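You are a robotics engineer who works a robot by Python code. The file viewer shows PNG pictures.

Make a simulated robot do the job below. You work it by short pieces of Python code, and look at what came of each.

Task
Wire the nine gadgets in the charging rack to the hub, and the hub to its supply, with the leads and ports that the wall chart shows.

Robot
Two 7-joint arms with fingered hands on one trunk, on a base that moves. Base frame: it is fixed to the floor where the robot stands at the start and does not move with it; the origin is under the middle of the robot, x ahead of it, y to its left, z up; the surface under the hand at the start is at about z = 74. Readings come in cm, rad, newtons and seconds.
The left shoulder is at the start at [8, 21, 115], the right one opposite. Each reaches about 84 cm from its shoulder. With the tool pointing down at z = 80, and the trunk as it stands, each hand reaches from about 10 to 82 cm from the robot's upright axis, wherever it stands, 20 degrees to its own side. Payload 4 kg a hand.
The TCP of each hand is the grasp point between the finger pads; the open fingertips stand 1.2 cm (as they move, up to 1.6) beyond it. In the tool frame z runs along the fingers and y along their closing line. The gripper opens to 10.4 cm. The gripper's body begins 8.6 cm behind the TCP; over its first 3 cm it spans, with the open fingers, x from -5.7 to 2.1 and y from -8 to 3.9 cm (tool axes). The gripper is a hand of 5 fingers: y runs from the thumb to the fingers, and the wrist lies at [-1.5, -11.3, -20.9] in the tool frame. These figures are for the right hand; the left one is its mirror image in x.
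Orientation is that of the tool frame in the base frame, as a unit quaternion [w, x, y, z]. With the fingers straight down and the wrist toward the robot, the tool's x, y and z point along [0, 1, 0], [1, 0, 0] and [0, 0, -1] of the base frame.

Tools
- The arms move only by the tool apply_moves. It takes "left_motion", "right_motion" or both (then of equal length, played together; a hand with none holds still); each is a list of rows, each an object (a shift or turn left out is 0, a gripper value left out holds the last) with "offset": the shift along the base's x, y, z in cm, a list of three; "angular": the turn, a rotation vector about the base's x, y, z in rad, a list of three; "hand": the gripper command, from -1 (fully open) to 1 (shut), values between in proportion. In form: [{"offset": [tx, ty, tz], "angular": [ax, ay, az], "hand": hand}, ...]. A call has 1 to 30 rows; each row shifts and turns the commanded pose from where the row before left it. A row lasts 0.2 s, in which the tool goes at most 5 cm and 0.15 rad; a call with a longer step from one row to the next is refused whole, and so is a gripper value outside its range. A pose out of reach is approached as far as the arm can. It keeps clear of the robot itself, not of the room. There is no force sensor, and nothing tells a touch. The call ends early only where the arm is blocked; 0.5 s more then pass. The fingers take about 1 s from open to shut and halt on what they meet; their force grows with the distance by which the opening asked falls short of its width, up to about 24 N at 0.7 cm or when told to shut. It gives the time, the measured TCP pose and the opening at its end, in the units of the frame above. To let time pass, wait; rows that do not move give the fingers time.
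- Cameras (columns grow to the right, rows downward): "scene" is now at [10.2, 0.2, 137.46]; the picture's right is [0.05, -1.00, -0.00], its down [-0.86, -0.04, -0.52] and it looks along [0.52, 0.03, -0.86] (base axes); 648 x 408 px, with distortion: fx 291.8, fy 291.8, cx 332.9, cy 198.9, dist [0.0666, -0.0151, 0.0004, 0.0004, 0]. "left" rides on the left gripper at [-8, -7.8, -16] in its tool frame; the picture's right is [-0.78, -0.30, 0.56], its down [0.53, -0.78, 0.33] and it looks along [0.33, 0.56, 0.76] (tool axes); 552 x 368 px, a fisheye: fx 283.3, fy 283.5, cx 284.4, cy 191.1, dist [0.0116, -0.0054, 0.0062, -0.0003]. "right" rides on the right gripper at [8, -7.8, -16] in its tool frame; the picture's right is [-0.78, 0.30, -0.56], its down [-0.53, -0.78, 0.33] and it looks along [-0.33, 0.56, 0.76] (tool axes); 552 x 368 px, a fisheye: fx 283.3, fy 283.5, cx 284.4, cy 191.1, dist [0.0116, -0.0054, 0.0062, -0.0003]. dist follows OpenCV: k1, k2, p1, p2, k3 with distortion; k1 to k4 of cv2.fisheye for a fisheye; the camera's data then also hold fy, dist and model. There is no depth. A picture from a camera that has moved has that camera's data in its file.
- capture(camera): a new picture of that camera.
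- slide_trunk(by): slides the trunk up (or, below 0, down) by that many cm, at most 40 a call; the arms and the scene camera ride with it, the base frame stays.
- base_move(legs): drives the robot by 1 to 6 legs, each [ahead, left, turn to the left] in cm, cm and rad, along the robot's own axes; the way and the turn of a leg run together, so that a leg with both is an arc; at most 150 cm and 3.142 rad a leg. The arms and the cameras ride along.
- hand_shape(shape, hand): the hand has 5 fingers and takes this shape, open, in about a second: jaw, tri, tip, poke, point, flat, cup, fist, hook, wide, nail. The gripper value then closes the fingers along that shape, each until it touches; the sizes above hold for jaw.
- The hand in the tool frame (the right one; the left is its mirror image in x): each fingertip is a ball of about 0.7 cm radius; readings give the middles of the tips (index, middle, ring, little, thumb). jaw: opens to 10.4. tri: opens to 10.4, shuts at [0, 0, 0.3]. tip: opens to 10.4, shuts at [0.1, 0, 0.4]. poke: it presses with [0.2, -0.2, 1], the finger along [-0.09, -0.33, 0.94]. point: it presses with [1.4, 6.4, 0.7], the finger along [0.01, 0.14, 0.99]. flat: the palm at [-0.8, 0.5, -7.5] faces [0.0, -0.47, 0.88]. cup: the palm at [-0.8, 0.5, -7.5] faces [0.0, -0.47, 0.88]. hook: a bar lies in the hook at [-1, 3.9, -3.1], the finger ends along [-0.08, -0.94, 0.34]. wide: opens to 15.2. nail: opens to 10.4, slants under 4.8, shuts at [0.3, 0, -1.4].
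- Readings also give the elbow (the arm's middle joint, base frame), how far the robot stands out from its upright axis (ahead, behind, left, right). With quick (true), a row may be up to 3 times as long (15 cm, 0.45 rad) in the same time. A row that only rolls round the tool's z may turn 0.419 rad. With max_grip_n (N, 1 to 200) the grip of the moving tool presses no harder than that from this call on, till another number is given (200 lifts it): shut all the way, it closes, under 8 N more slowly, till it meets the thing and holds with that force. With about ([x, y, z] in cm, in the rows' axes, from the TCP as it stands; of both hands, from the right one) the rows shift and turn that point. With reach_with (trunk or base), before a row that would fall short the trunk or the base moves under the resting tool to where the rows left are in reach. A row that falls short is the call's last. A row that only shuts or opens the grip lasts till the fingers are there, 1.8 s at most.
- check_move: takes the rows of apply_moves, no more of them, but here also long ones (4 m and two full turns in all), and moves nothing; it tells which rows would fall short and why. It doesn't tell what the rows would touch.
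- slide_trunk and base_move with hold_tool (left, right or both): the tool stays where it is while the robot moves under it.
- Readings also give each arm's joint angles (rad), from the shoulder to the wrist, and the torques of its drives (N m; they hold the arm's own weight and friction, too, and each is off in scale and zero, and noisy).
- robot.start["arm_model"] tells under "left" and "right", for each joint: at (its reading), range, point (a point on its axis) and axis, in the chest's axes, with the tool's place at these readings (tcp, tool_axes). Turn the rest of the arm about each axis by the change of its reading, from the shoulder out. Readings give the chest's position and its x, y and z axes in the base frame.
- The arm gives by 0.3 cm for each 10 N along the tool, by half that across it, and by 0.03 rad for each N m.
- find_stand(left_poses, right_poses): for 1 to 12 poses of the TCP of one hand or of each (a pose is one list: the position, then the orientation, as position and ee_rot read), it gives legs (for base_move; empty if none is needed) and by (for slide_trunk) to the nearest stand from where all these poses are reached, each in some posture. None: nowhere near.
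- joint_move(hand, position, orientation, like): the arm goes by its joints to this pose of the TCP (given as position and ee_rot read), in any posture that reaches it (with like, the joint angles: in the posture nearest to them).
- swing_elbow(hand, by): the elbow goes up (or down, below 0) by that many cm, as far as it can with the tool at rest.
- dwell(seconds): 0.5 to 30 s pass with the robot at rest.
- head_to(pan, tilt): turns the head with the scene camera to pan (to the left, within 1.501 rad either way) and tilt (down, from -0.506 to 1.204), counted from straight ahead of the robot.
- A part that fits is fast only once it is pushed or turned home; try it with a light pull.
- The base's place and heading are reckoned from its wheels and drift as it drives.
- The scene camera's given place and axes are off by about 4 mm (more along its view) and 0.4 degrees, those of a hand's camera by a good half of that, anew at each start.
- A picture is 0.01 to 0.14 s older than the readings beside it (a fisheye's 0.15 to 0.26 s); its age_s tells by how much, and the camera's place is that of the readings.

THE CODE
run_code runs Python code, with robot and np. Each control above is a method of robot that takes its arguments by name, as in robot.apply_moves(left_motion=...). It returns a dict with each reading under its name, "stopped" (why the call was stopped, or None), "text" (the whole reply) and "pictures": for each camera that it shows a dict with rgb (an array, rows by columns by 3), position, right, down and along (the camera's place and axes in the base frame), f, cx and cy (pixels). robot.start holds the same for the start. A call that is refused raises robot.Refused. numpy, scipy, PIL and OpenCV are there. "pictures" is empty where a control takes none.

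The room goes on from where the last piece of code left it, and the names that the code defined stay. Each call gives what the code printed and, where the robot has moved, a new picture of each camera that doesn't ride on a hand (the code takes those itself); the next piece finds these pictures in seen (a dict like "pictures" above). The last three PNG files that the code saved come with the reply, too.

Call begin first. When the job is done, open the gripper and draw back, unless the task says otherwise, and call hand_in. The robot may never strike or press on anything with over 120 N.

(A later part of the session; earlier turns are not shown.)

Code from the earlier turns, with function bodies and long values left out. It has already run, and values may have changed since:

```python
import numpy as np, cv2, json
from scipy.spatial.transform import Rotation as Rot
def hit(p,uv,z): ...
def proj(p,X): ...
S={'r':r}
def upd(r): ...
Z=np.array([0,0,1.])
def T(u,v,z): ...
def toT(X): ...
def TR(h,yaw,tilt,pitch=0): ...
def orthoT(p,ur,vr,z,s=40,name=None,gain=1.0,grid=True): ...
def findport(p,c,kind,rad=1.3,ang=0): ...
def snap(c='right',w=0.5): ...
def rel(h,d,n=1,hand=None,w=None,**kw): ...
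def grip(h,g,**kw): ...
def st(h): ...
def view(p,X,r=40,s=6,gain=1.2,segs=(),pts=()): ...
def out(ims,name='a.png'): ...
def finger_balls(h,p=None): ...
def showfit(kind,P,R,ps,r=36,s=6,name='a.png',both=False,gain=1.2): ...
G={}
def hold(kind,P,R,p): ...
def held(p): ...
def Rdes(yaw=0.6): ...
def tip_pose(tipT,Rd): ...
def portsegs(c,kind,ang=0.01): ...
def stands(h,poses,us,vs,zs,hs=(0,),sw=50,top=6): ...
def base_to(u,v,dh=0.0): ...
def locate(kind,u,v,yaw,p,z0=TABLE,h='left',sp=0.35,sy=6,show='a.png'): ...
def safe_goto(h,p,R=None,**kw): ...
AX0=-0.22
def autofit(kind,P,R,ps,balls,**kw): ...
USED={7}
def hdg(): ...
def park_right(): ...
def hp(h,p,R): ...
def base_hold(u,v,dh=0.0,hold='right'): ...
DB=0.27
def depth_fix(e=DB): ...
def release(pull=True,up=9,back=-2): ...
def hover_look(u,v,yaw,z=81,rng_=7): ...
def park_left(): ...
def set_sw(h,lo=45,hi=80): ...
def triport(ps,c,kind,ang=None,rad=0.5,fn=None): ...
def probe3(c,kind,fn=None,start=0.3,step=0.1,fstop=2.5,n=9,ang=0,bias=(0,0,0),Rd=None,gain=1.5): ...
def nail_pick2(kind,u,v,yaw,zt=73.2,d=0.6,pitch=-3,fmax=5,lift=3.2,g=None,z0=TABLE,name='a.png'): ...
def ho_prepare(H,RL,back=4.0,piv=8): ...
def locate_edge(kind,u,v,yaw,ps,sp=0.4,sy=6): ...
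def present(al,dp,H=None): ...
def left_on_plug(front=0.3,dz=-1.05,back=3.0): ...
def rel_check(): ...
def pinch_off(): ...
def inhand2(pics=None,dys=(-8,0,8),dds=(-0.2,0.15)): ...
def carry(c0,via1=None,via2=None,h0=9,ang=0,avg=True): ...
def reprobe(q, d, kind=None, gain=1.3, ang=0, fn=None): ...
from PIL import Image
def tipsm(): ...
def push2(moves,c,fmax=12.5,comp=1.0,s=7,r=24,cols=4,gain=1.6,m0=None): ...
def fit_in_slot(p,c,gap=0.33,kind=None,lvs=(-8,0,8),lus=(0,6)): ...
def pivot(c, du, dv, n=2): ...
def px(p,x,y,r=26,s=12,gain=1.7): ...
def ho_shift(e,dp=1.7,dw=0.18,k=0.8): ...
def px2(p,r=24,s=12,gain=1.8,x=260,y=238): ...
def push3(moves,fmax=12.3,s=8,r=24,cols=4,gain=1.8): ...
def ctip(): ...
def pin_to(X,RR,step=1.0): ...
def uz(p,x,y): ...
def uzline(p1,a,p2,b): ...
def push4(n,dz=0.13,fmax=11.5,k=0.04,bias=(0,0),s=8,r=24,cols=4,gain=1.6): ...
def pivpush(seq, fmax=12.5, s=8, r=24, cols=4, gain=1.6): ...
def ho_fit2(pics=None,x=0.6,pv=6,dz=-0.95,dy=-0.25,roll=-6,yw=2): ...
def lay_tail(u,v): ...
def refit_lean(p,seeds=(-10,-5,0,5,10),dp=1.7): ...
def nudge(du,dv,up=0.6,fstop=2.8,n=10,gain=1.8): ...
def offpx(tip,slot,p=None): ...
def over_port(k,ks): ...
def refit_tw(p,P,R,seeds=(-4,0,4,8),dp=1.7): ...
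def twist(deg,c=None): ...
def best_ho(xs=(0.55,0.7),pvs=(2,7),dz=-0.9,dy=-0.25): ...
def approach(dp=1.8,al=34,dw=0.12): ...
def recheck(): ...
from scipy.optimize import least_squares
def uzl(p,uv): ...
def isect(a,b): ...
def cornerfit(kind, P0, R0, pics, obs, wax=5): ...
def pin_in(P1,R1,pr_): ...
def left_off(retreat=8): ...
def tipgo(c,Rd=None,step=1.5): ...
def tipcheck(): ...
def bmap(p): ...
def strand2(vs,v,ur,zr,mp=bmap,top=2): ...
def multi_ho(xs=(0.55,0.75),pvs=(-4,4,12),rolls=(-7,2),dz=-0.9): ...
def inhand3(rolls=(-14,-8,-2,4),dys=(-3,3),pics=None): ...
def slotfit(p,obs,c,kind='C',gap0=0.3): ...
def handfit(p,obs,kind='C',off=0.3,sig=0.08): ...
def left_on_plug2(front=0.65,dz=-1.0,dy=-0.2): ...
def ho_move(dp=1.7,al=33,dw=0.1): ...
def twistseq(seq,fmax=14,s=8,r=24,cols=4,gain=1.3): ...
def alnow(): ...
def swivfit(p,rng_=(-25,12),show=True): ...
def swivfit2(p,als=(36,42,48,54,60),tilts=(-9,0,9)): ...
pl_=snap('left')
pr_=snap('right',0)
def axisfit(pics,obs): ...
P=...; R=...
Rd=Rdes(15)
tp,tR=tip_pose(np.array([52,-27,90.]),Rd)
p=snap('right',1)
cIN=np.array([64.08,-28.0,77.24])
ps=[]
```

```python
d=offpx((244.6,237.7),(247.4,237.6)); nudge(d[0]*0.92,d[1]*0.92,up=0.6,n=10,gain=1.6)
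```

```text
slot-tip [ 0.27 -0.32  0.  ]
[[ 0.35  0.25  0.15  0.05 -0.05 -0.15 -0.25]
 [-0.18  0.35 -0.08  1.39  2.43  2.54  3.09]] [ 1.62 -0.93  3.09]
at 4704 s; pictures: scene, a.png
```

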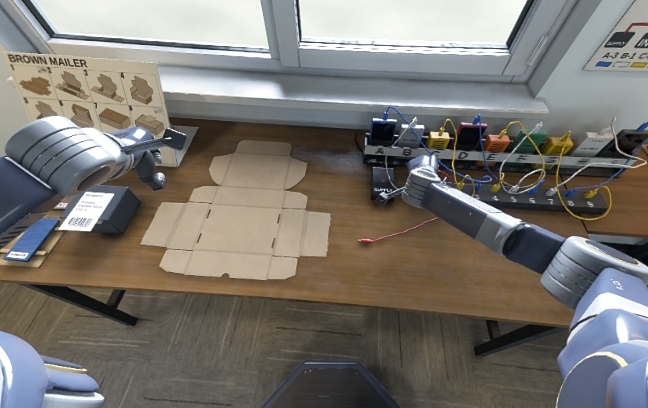

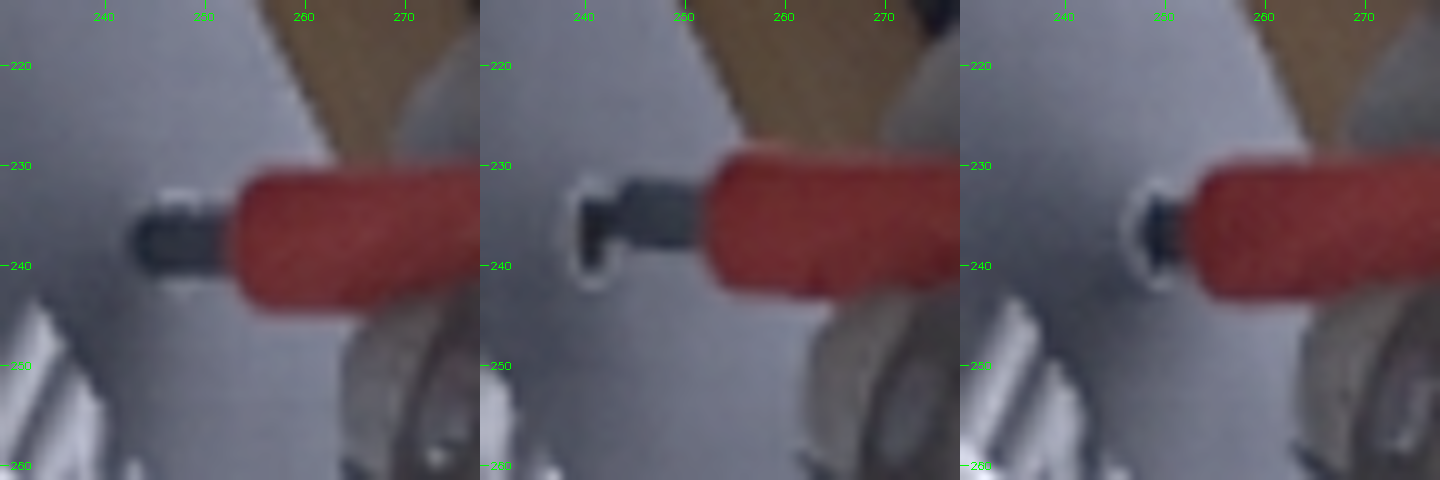

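```python
push3([(0.06,-0.05,-0.12),(0.02,-0.02,-0.14),(0,0,-0.14),(0,0,-0.14)],fmax=11,gain=1.6)
```

```text
[[-0.6 -0.8 -1.  -1.2]
 [-0.2 -0.6 -0.6 -0.6]
 [ 4.1  6.   7.4  9.3]] thumb [-0.1, -0.82, 0.27] idx [0.13, 0.89, 0.5]
at 4708 s; pictures: scene, a.png
```

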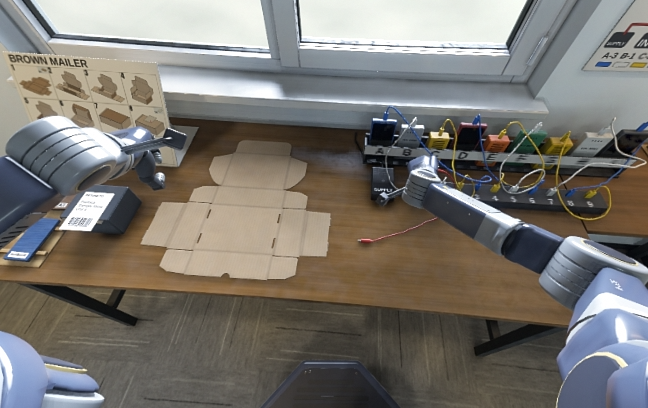

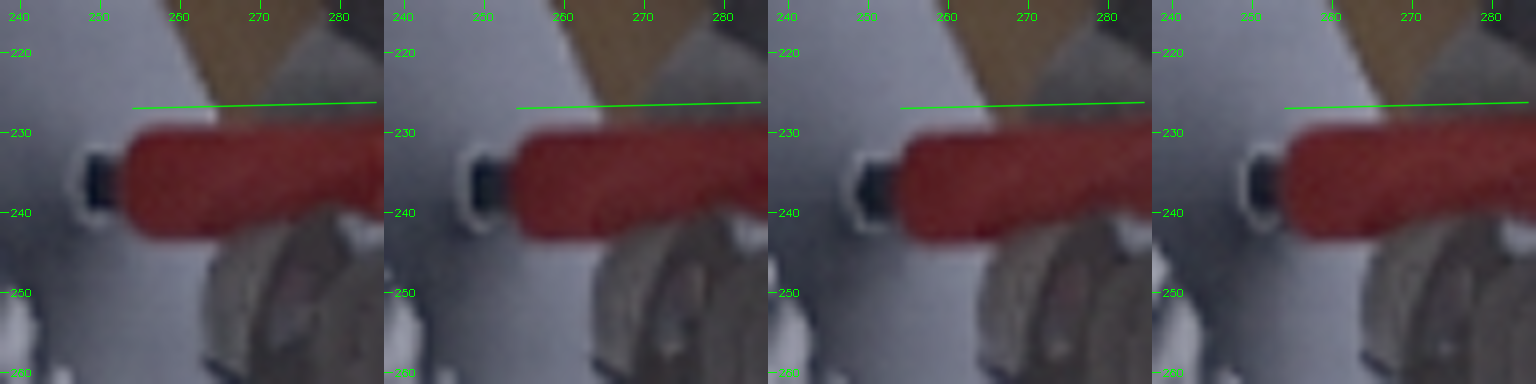

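```python
pivpush([(-0.6,0.1,0.1)]*3,fmax=11.8,gain=1.6,cols=3)
```

```text
[[ 0.1 -0.9  0.1]
 [-0.8 -0.9 -1.6]
 [ 8.6 10.8  8. ]] thumb [0.01, -1.0, 0.31] idx [0.13, 0.89, 0.5]
at 4710 s; pictures: scene, a.png
```

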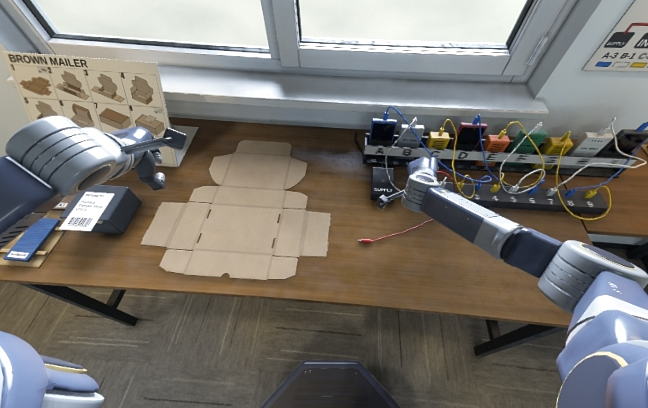

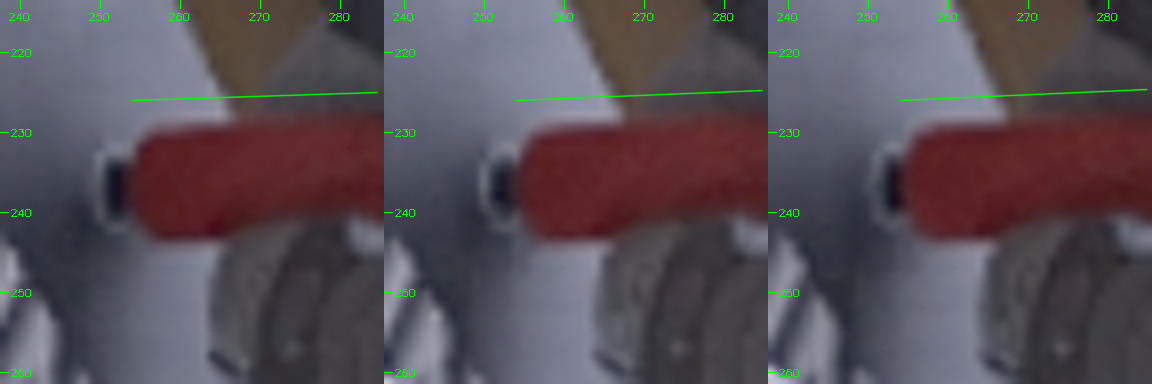

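```python
push3([(0,-0.04,-0.1),(0,-0.02,-0.1),(0,0,-0.1),(-0.01,0,-0.1)],fmax=11.5,gain=1.6)
```

```text
[[-0.7  0.9  0.9  1.1]
 [-1.1 -1.2 -1.1 -1.2]
 [ 8.1  7.9  9.6 11.1]] thumb [0.01, -1.0, 0.31] idx [0.05, 0.82, 0.44]
at 4714 s; pictures: scene, a.png
```

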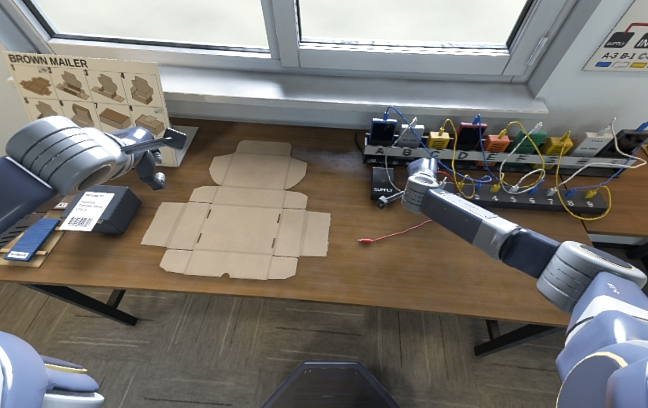

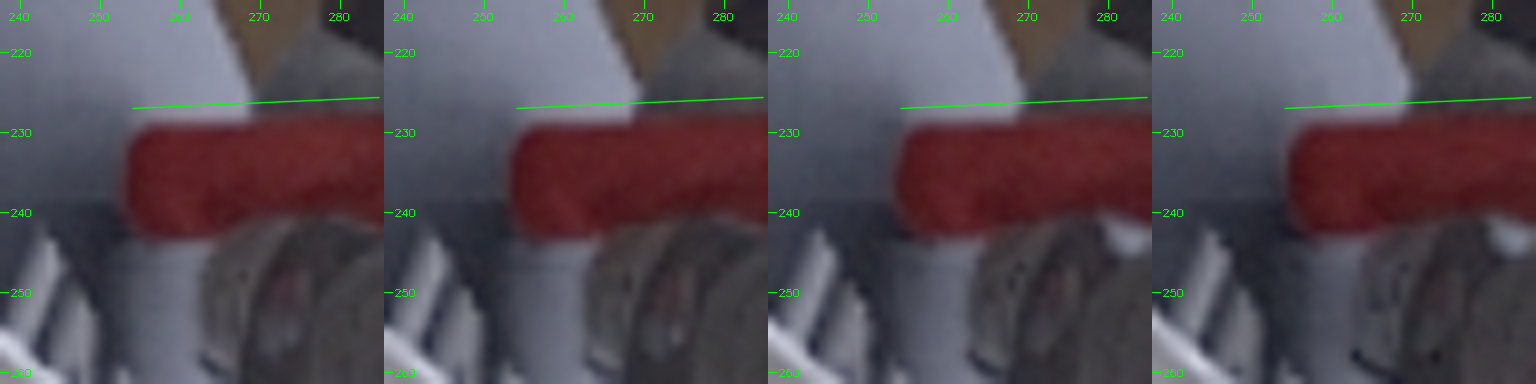

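```python
p=release(pull=True,up=6,back=-2); USED.add(0); Image.fromarray(p['rgb']).resize((1104,736),Image.LANCZOS).save('b.png')
```

```text
pull [7.2, 5.7, 1.5, -1.0, -3.7]
at 4725 s; pictures: scene, a.png, b.png
```

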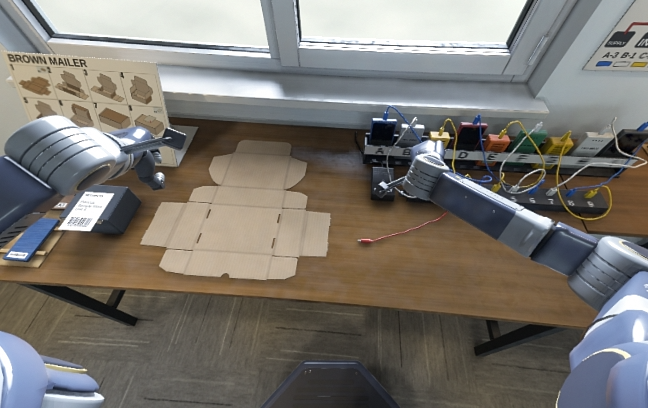

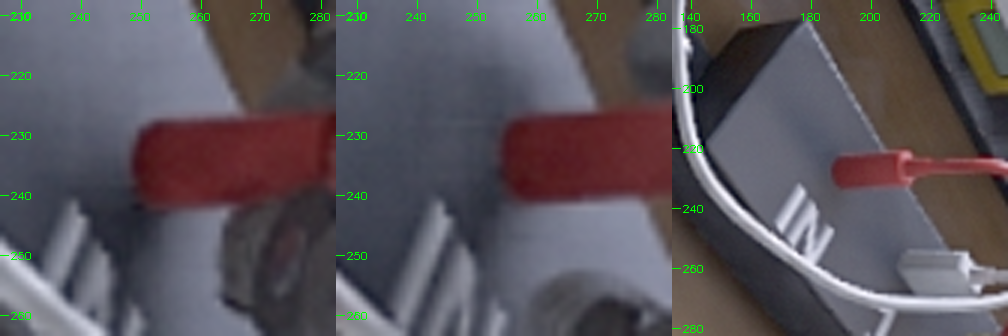

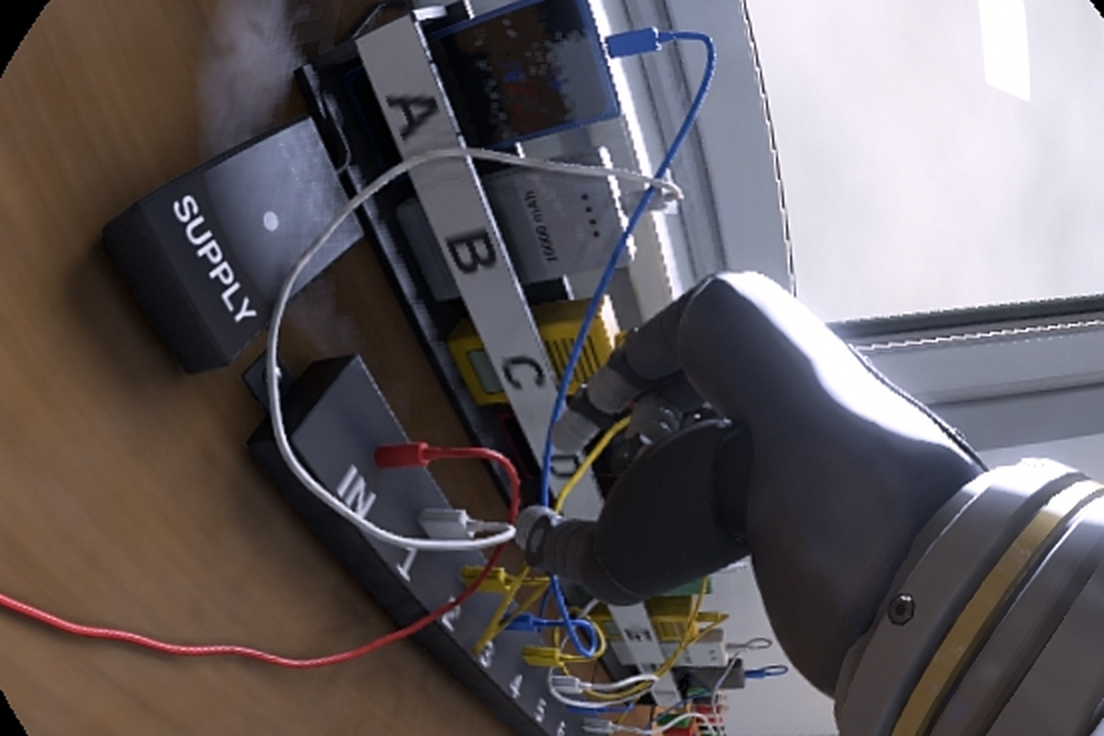

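```python
rel('right',(-7,2,8),5); park_right(); base_to(1,-20); p=snap('scene'); orthoT(p,(36,74),(-42,4),74.6,20,'a.png',gain=1.3)
```

```text
base (array([  1.42, -20.3 ]), np.float64(0.00013767208447063028))
at 4731 s; pictures: scene, a.png
```

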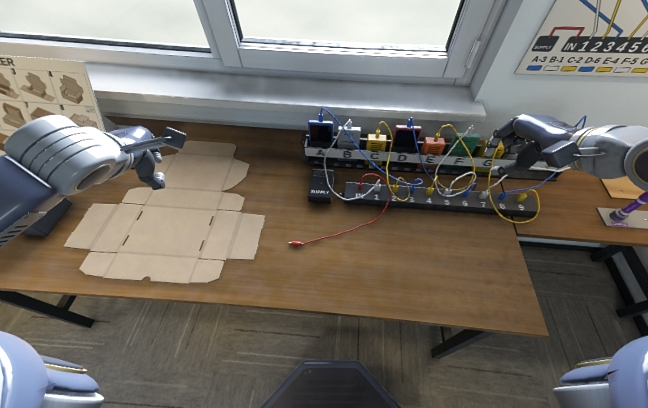

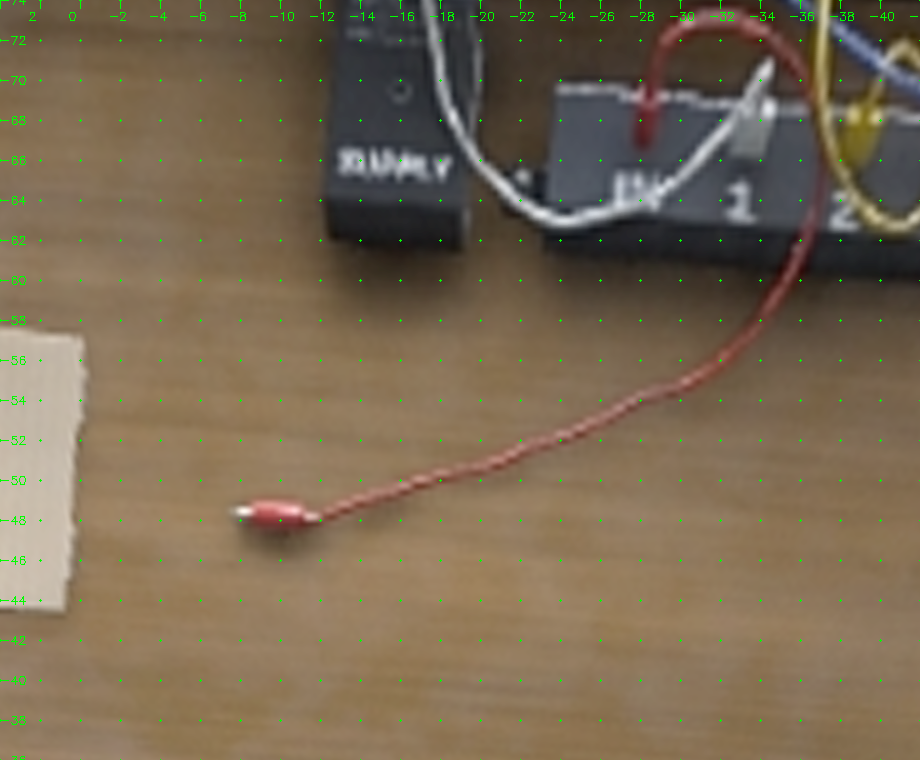

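```python
p=hover_look(47.7,-9.0,-6); set_sw('left',45,70); p=snap('left'); L=locate('O',47.7,-9.0,-6,p)
```

```text
left tcp [48.73 -6.03 81.2 ] q [ 0.99  0.93 -1.97  1.75  0.23 -0.97  1.12] elb [ 20.78  22.46 106.16] sw 71 open 2.59
left tcp [48.96 -5.98 81.25] q [ 1.03  0.84 -1.91  1.75  0.21 -0.99  0.99] elb [ 18.77  21.29 103.9 ] sw 63 open 2.59
plug at [47.34 -9.09 74.7 ] yaw -2.0 score 20.1
at 4735 s; pictures: scene, b.png, a.png
```

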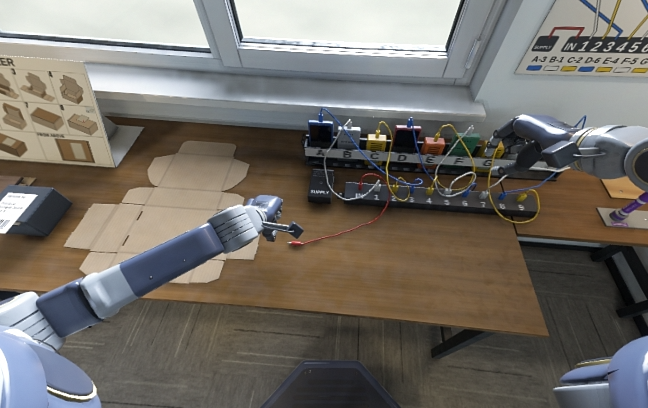

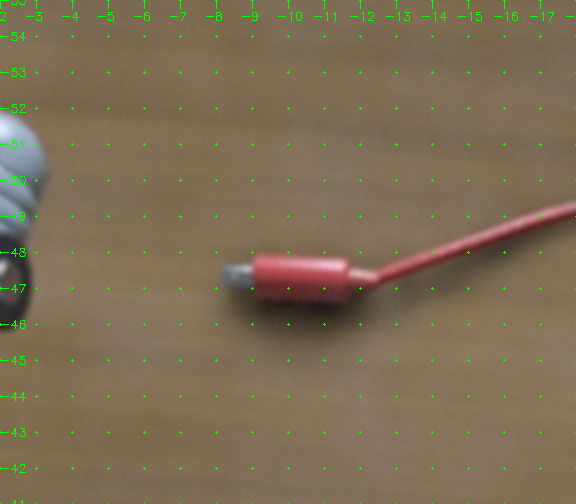

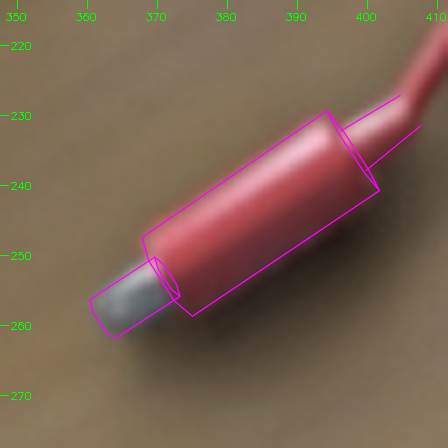

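```python
nail_pick2('O',*L,d=0.6); a=snap('left'); rel('left',(1,-1,4),4); b=snap('left'); print(S['r']['left_opening'],S['r']['left_fingertips'][::4]); out([px(q,290,232,40,6,1.2) for q in (a,b)],'b.png')
```

```text
plug at [47.11 -9.11 74.7 ] yaw -1.7 score 12.3
corr [-0.23 -0.02] touch: lag -0.05 0.12 [-2.61  0.31  6.2 ] [74.89 74.88]
grip 0.91
lifted, opening 0.57
0.47 [[-0.42, 0.82, -1.32], [-0.23, -1.24, -1.62]]
at 4747 s; pictures: scene, a.png, b.png
```

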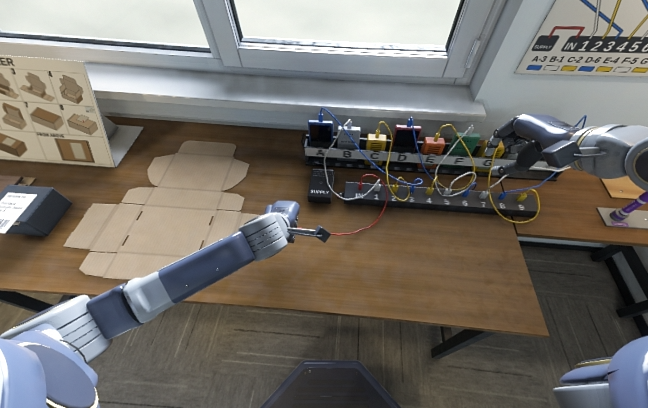

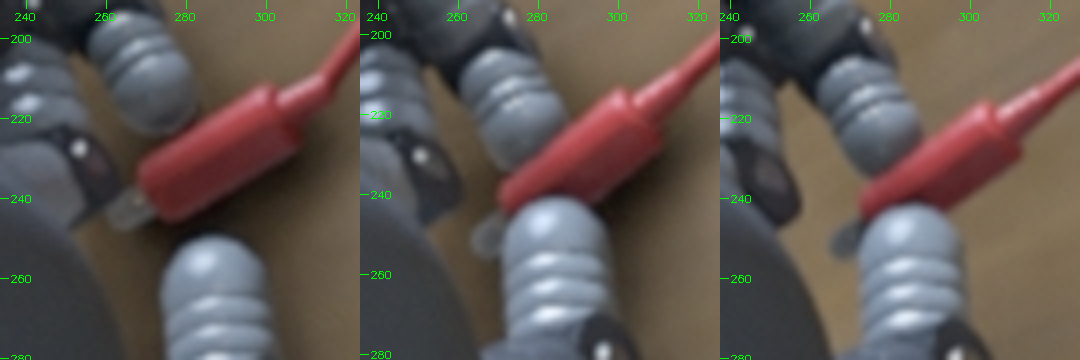

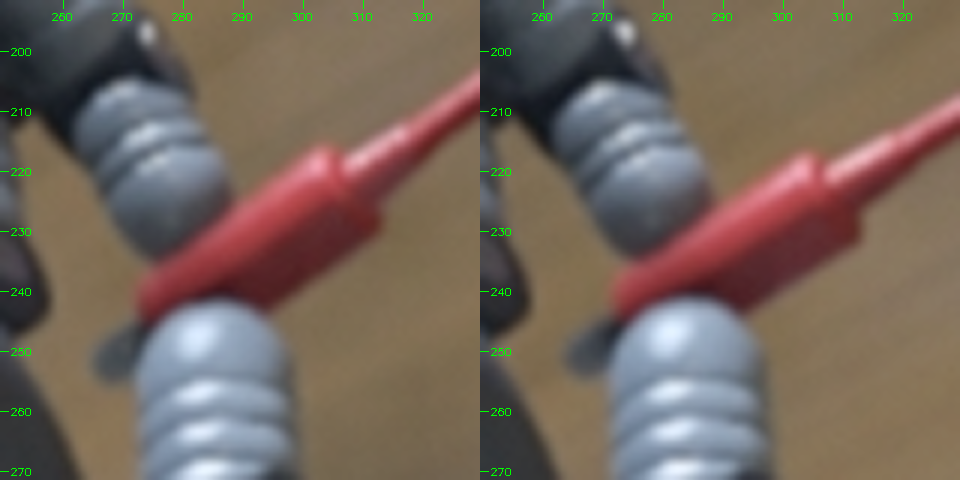

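```python
ho_prepare(T(50.5,-15,88),TR('left',hdg()-18,-10,-35))
```

```text
left tcp [ 50.53 -15.09  87.69] q [ 1.31  0.57 -2.12  1.81 -0.58 -0.51  1.34] elb [11.87 17.84 98.67] sw 44 open 0.46
right tcp [ 51.57 -19.18  90.51] q [ 0.48  0.95 -1.25  1.25  1.34 -1.3   1.43] elb [ 29.71 -54.05 105.37] sw 55 open 2.83
score 18.8 in left tool [ 0.51 -0.22 -0.93] rot [-5.97 -1.68  1.22] ax -0.28 open 0.56
a [ 0.33  0.92 -0.19]
right {'lit': [48, -25, 89], 'litk': [49, -29, 92], 'idxk': [55, -25, 92], 'thb': [53, -21, 97], 'wrist': [49, -30, 111], 'cam': [58, -23, 109]}
at 4754 s; pictures: scene, a.png
```

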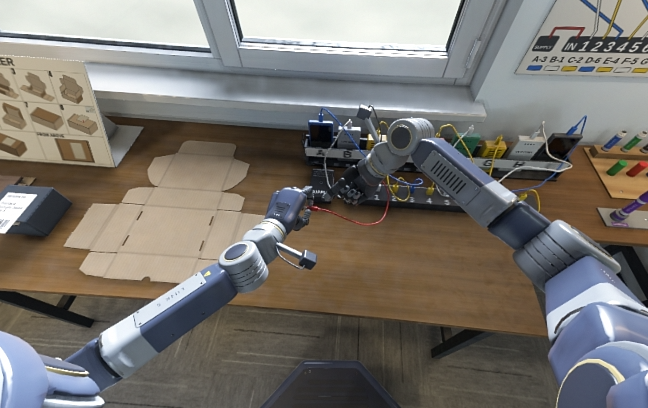

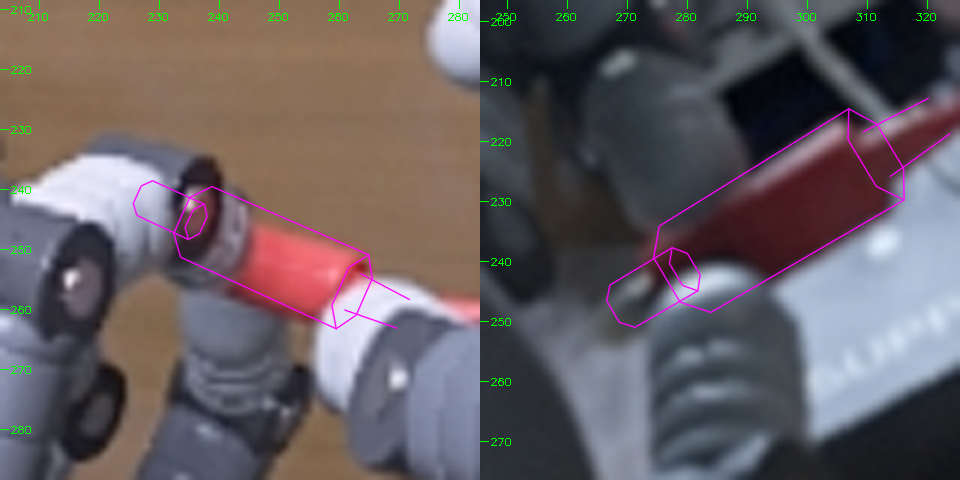

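```python
grip('right',0.44); e=approach(dp=1.85,al=32,dw=0.08); tipcheck()
```

```text
left opening 0.45
score 25.9 ax -0.07 PIN in plug frame [-2.17  0.18  0.  ] axis vs natural [ 0.97 -0.21 -0.13]
thumb in plug frame [-1.88  0.34 -2.24] index [-2.58 -0.22  1.97]
at 4758 s; pictures: scene, b.png, a.png
```

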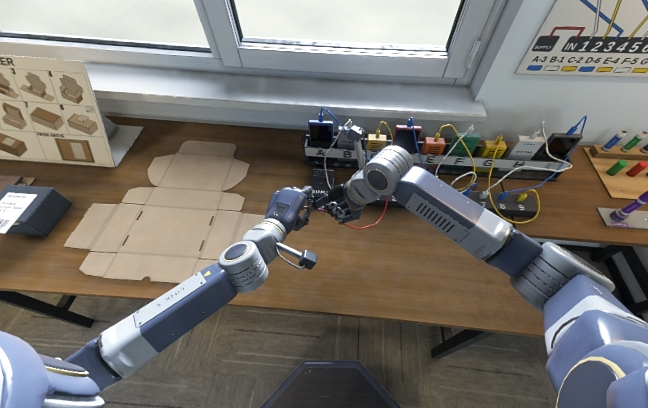

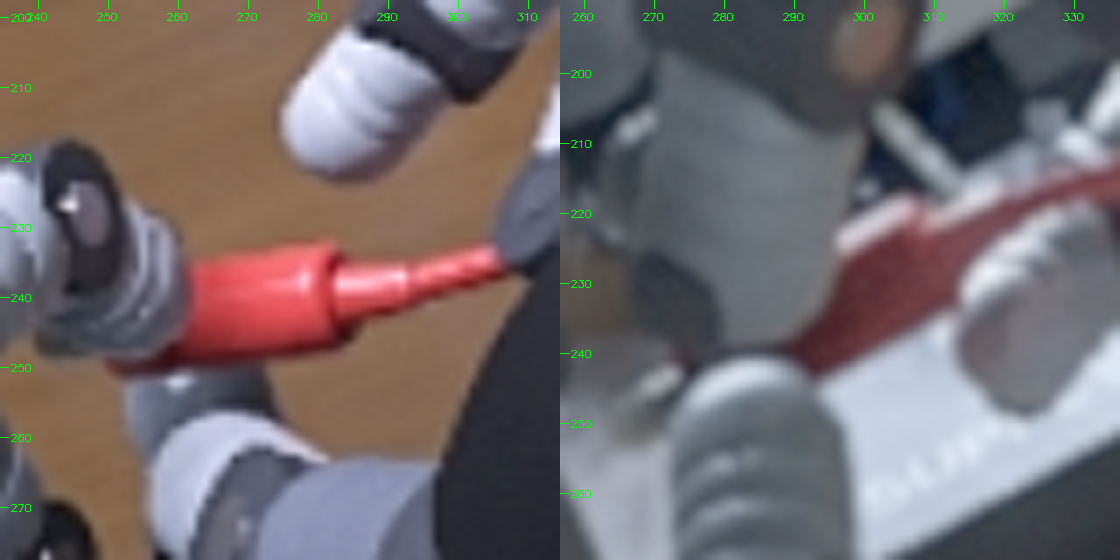

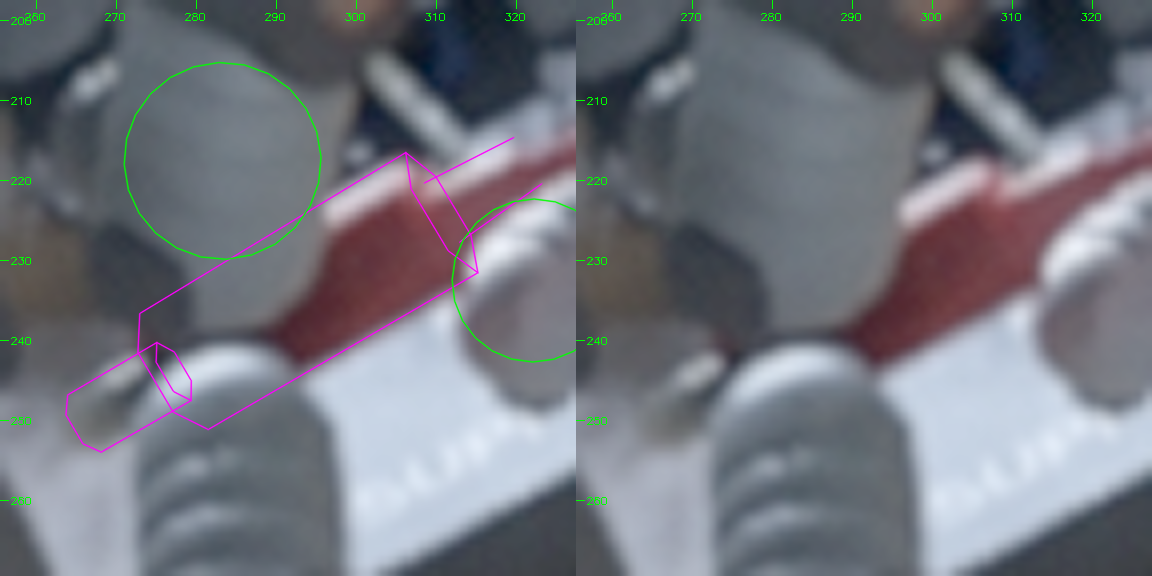

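```python
ho_shift(e,dp=1.85,dw=0.07); print(grip('right',1.0,max_grip_n=9)); a=snap('right'); b=snap('left',0); print(S['r']['right_fingertips'][::4],S['r']['left_opening']); out([px(a,275,238,40,7,1.1),px(b,297,230,40,7,1.8)],'b.png')
ft=S['r']['right_fingertips']; assert 1.8<ft[0][1]-ft[4][1]<2.5
left_off(); inhand2(dys=(-4,3,10)); print(alnow())
```

```text
0.46
[[0.13, 0.51, 0.44], [-0.03, -1.54, 0.33]] 0.52
0.43 [0.13, 0.51, 0.44] [-0.03, -1.54, 0.33]
open 0.43 score 29.6 ax -0.23 pinch [0.16 0.07 0.23] rot vs natural [-0.48  9.7  -5.43]
PIN in plug frame [-1.7  -0.04 -0.  ]
24.759073299473922
at 4766 s; pictures: scene, b.png, a.png
```

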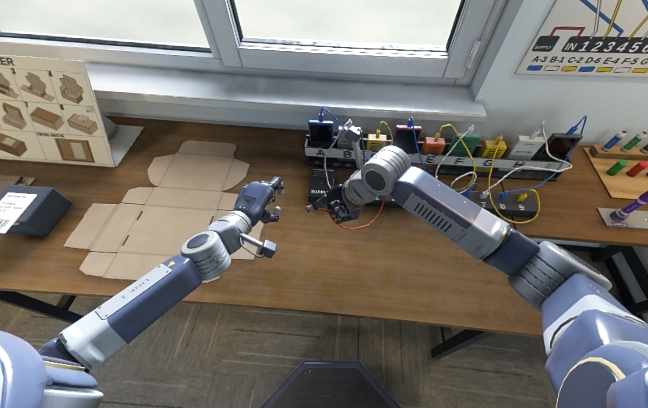

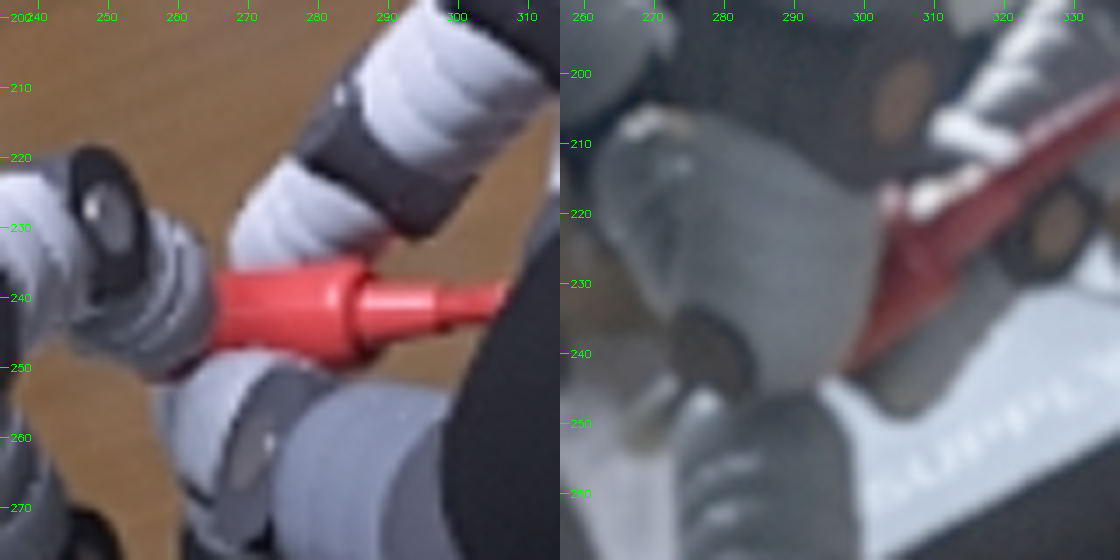

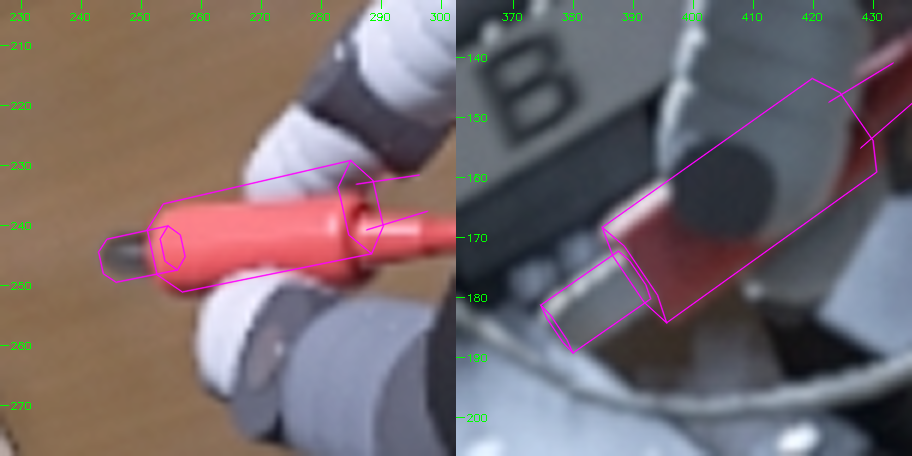

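```python
print(grip('right',1.0,max_grip_n=9.5)); upd(robot.dwell(seconds=1.5)); pl_=snap('left'); pr_=snap('right',0); print(S['r']['right_fingertips'][::4],S['r']['right_opening']); out([px(pr_,268,242,34,10,1.1),px(pl_,404,168,34,10,1.6)])
```

```text
0.43
[[0.13, 0.51, 0.44], [-0.03, -1.54, 0.33]] 0.43
at 4769 s; pictures: scene, a.png
```

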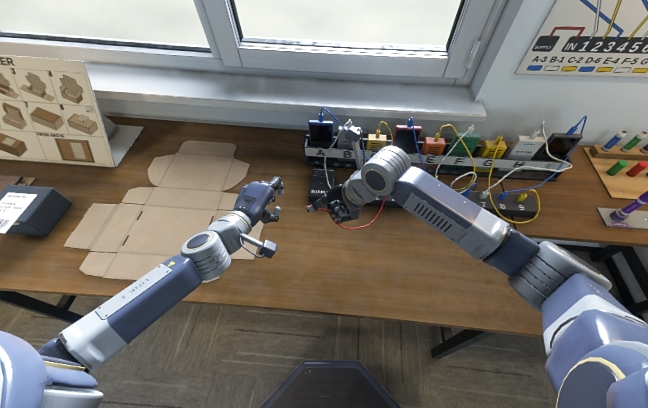

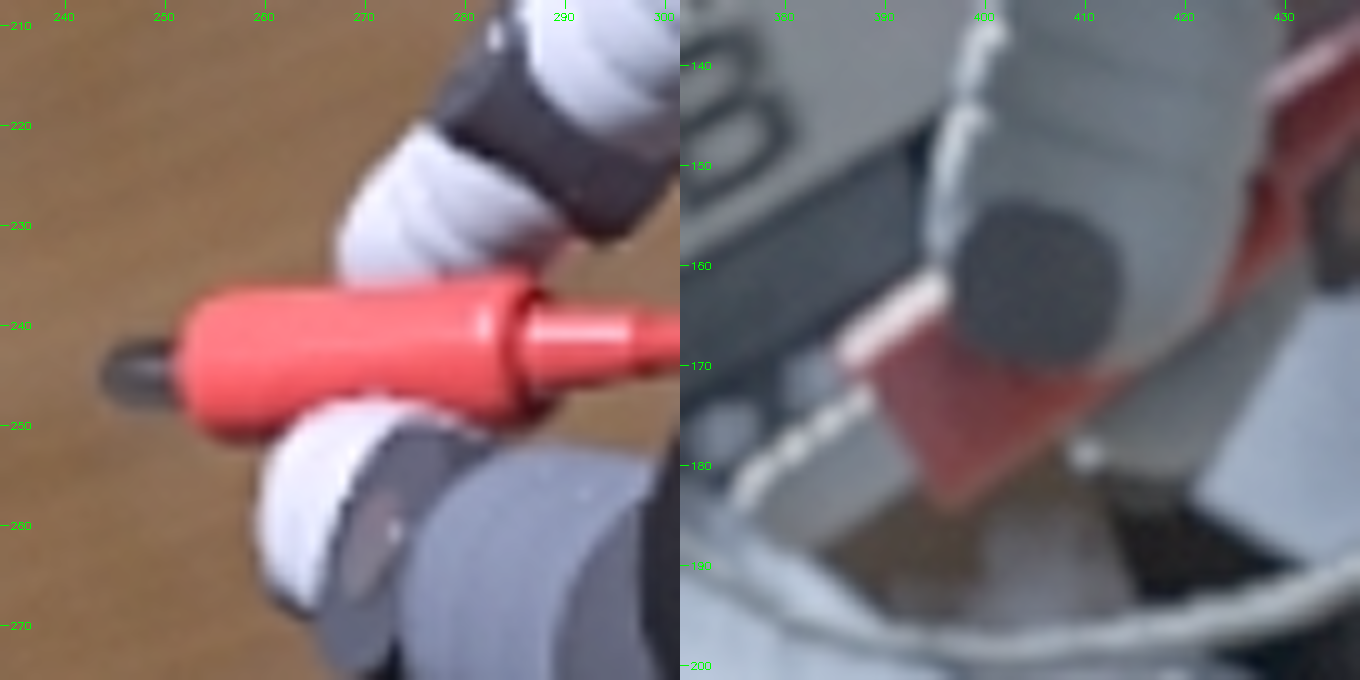

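```python
P,R=axisfit([pr_,pl_],[(0,0.92,(245.3,245)),(0,0,(254.8,243.8)),(0,-2.6,(286,241.8)),(1,0.92,(378.5,184.7)),(1,0,(391,176.5)),(1,-2.6,(426.5,151))])
P,R=autofit('O',P,R,[pr_,pl_],finger_balls('right'),sp=(0.04,0.04,0.02),sr=(0.1,0.7,1),pivot=(-1.0,0,0),rounds=((0.8,1.0),(0.8,0.4)),sax=0.08,N=300)
hold('O',P,R,pr_); print(np.linalg.norm(G['P']),alnow()); pinch_off(); showfit('O',P,R,[pr_,pl_],r=34,s=8,gain=1.3); G1=dict(G)
cSU=np.array([66.3,-16.45,77.2])
for yw in (0,15,30):
    print('yaw',yw); ps=[tip_pose(cSU+[0,0,dz],Rdes(yw)) for dz in (-1,5)]+[tip_pose(cSU+[-12,0,10],Rdes(yw))]
    stands('right',ps,(1,4),(-20,-10,0,8),(123,),top=3); hp('right',*ps[0])
```

```text
[-0.6 -0.2  0.1  0.3  0.6 -0.3 -0.5  0.8 -0.  -0.2  0.5 -0.5 -0.4] [ 0.06 -0.03  0.01] [-6.2   2.05]
autofit shift [-0.02 -0.   -0.02] rot [-0.   -0.1   0.25] ax -0.05 score 30.5
20.889915880440892 27.925885755817017
PIN in plug frame [-1.73  0.06  0.2 ]
yaw 0
(0.43, 1, 8, 123, 0, array([ 0.35,  0.79, -1.18,  0.92, -0.19, -1.09,  0.84]), 50)
(0.38, 4, 8, 123, 0, array([ 0.46,  0.74, -1.28,  1.08, -0.21, -1.16,  0.86]), 50)
(0.29, 1, 0, 123, 0, array([ 0.1 ,  0.83, -1.12,  0.81, -0.19, -1.18,  0.94]), 50)
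right {'lit': [69, -19, 86], 'litk': [68, -17, 90], 'idxk': [70, -12, 86], 'thb': [63, -11, 84], 'wrist': [54, -6, 97], 'cam': [58, 1, 89]}
yaw 15
(0.67, 1, 8, 123, 0, array([ 0.54,  0.74, -1.27,  1.06, -0.14, -0.89,  0.6 ]), 50)
(0.64, 4, 8, 123, 0, array([ 0.66,  0.71, -1.39,  1.2 , -0.16, -0.94,  0.63]), 51)
(0.51, 1, 0, 123, 0, array([ 0.3 ,  0.77, -1.23,  1.  , -0.18, -1.  ,  0.74]), 50)
right {'lit': [69, -19, 86], 'litk': [68, -17, 90], 'idxk': [69, -11, 86], 'thb': [62, -11, 84], 'wrist': [51, -10, 97], 'cam': [54, -2, 89]}
yaw 30
(0.73, 1, 0, 123, 0, array([ 0.47,  0.73, -1.3 ,  1.1 , -0.07, -0.78,  0.46]), 50)
(0.69, 1, 8, 123, 0, array([ 0.69,  0.72, -1.32,  1.13,  0.05, -0.66,  0.25]), 50)
(0.63, 4, 0, 123, 0, array([ 0.59,  0.7 , -1.42,  1.23, -0.11, -0.84,  0.5 ]), 51)
right {'lit': [70, -18, 86], 'litk': [68, -17, 90], 'idxk': [67, -10, 86], 'thb': [61, -13, 84], 'wrist': [50, -14, 97], 'cam': [51, -6, 89]}
at 4769 s; pictures: a.png
```

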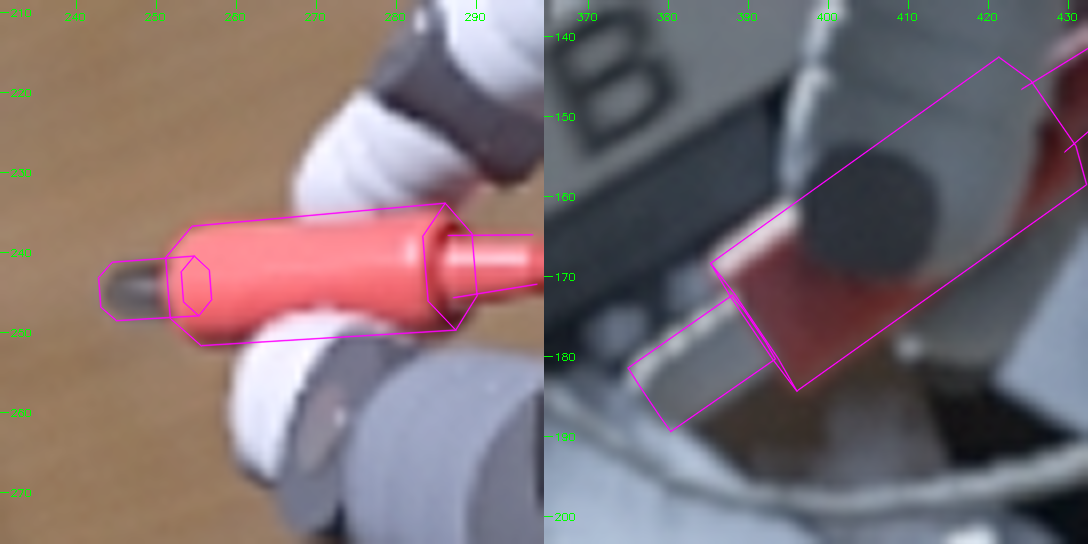

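```python
depth_fix(); rel('left',(-2,8,4),3); park_left(); rel('right',(0,-2,2),2); base_hold(1,4); set_sw('right'); Rd=Rdes(25)
tp,tR=tip_pose(np.array([52,-18,88.]),Rd); safe_goto('right',tp,tR,step=1.2,astep=0.06); set_sw('right'); tipgo([56,-16,84.],Rd); p=snap('right',1); showfit('O',*held(p),[p],r=34,s=9,both=False,gain=1.4); print(S['r']['right_fingertips'][::4],S['r']['right_opening']); Image.fromarray(p['rgb']).resize((1104,736),Image.LANCZOS).save('b.png')
```

```text
base (array([0.92, 4.42]), np.float64(0.006137672084470636))
right tcp [ 49.6  -17.65  90.64] q [ 1.17  0.92 -1.34  1.5   1.28 -1.41  1.37] elb [ 16.34 -38.81 104.75] sw 55 open 0.43
right tcp [ 52.15 -18.02  90.89] q [ 1.06  0.98 -1.81  1.92  0.08 -1.21  0.65] elb [ 19.64 -39.31 106.79] sw 67 open 0.43
[[0.13, 0.51, 0.44], [-0.15, -1.44, 0.28]] 0.43
at 4790 s; pictures: scene, a.png, b.png
```

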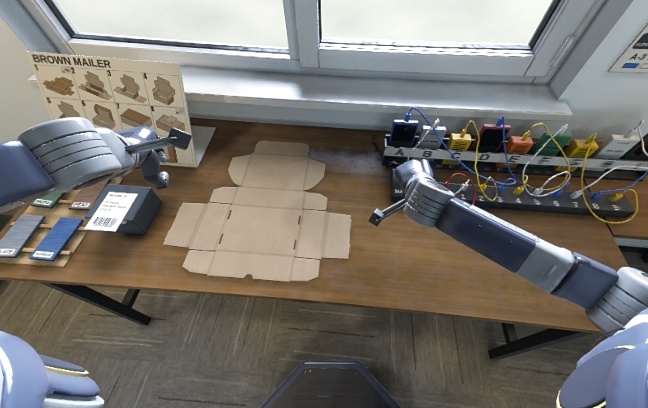

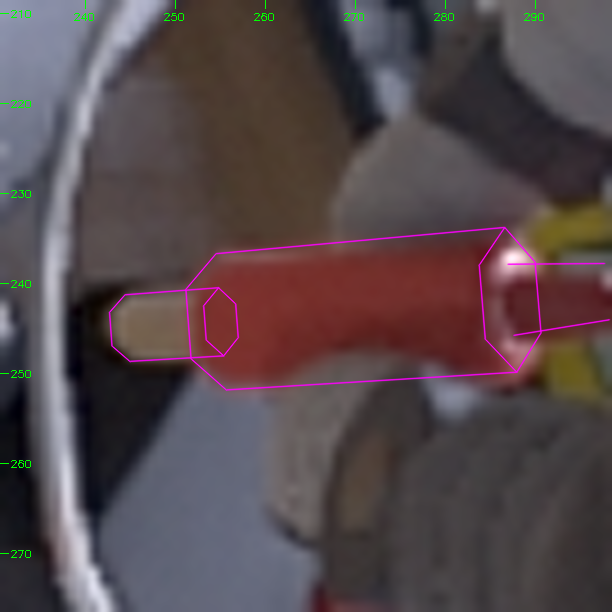

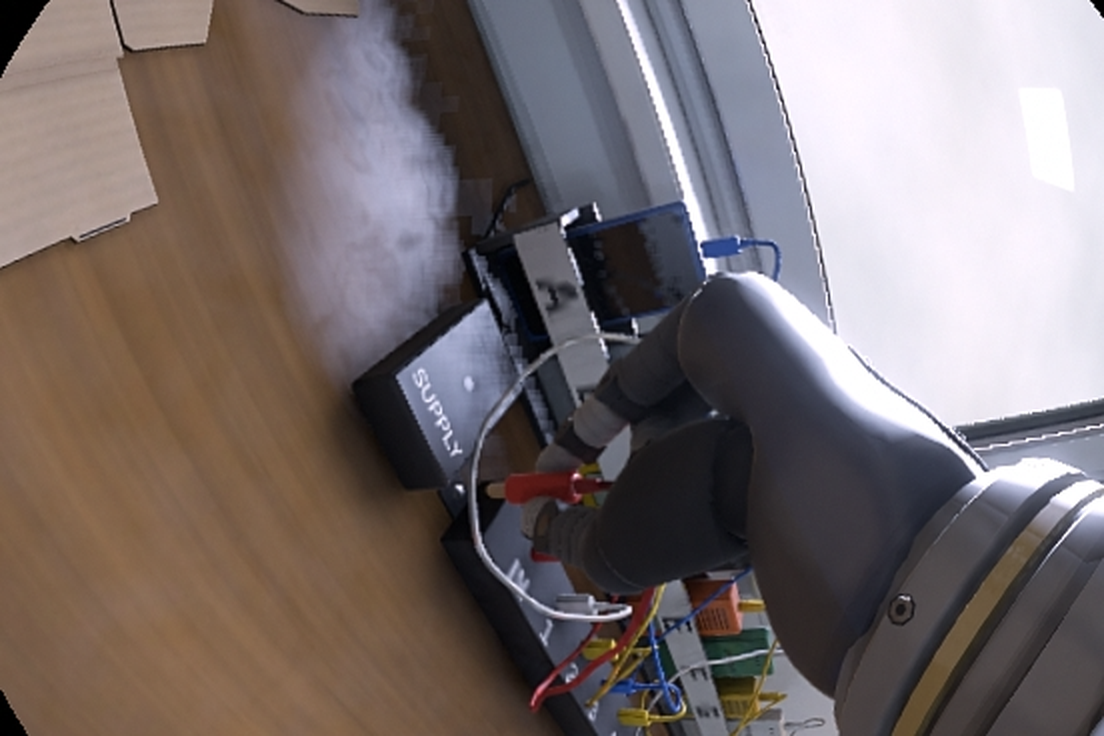

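```python
cSU=toT(hit(p,(234.3,191.3),77.1)[0]); print(cSU); ps=[p]; ims=[]
for d in [(-6,1.5,6),(-3.5,1.5,4.5),(-1.3,1,3.4),(0,0.2,2.6)]:
    rel('right',cSU+d-ctip(),3); q=snap('right',0.7); ps.append(q); r=findport(q,cSU,'O',0.6,0); print(r); ims.append(view(q,T(*cSU)+Z*0.8,36,5,1.2,segs=[(portsegs(r[0],'O',0),(0,255,0))]))
out([ims]); c=triport(ps,cSU,'O',0,0.6,findport); st('right')
```

```text
[ 66.96 -16.75  77.1 ]
(array([ 66.5, -16.9,  77.1]), 13.036057472229004)
(array([ 66.74, -17.02,  77.1 ]), 19.895994186401367)
(array([ 66.64, -16.87,  77.1 ]), 36.30754089355469)
(array([ 66.63, -16.99,  77.1 ]), 39.46957778930664)
tri [ 65.94 -16.37  77.86] d [-1.02  0.39  0.76] res [0.104, 0.185, 0.064, 0.071, 0.034] sc [7, 13, 20, 36, 39]
right tcp [ 67.2  -16.63  82.7 ] q [ 0.59  0.97 -1.58  1.14  0.11 -0.83  0.66] elb [ 28.61 -31.9  106.46] sw 70 open 0.43
at 4797 s; pictures: scene, a.png
```

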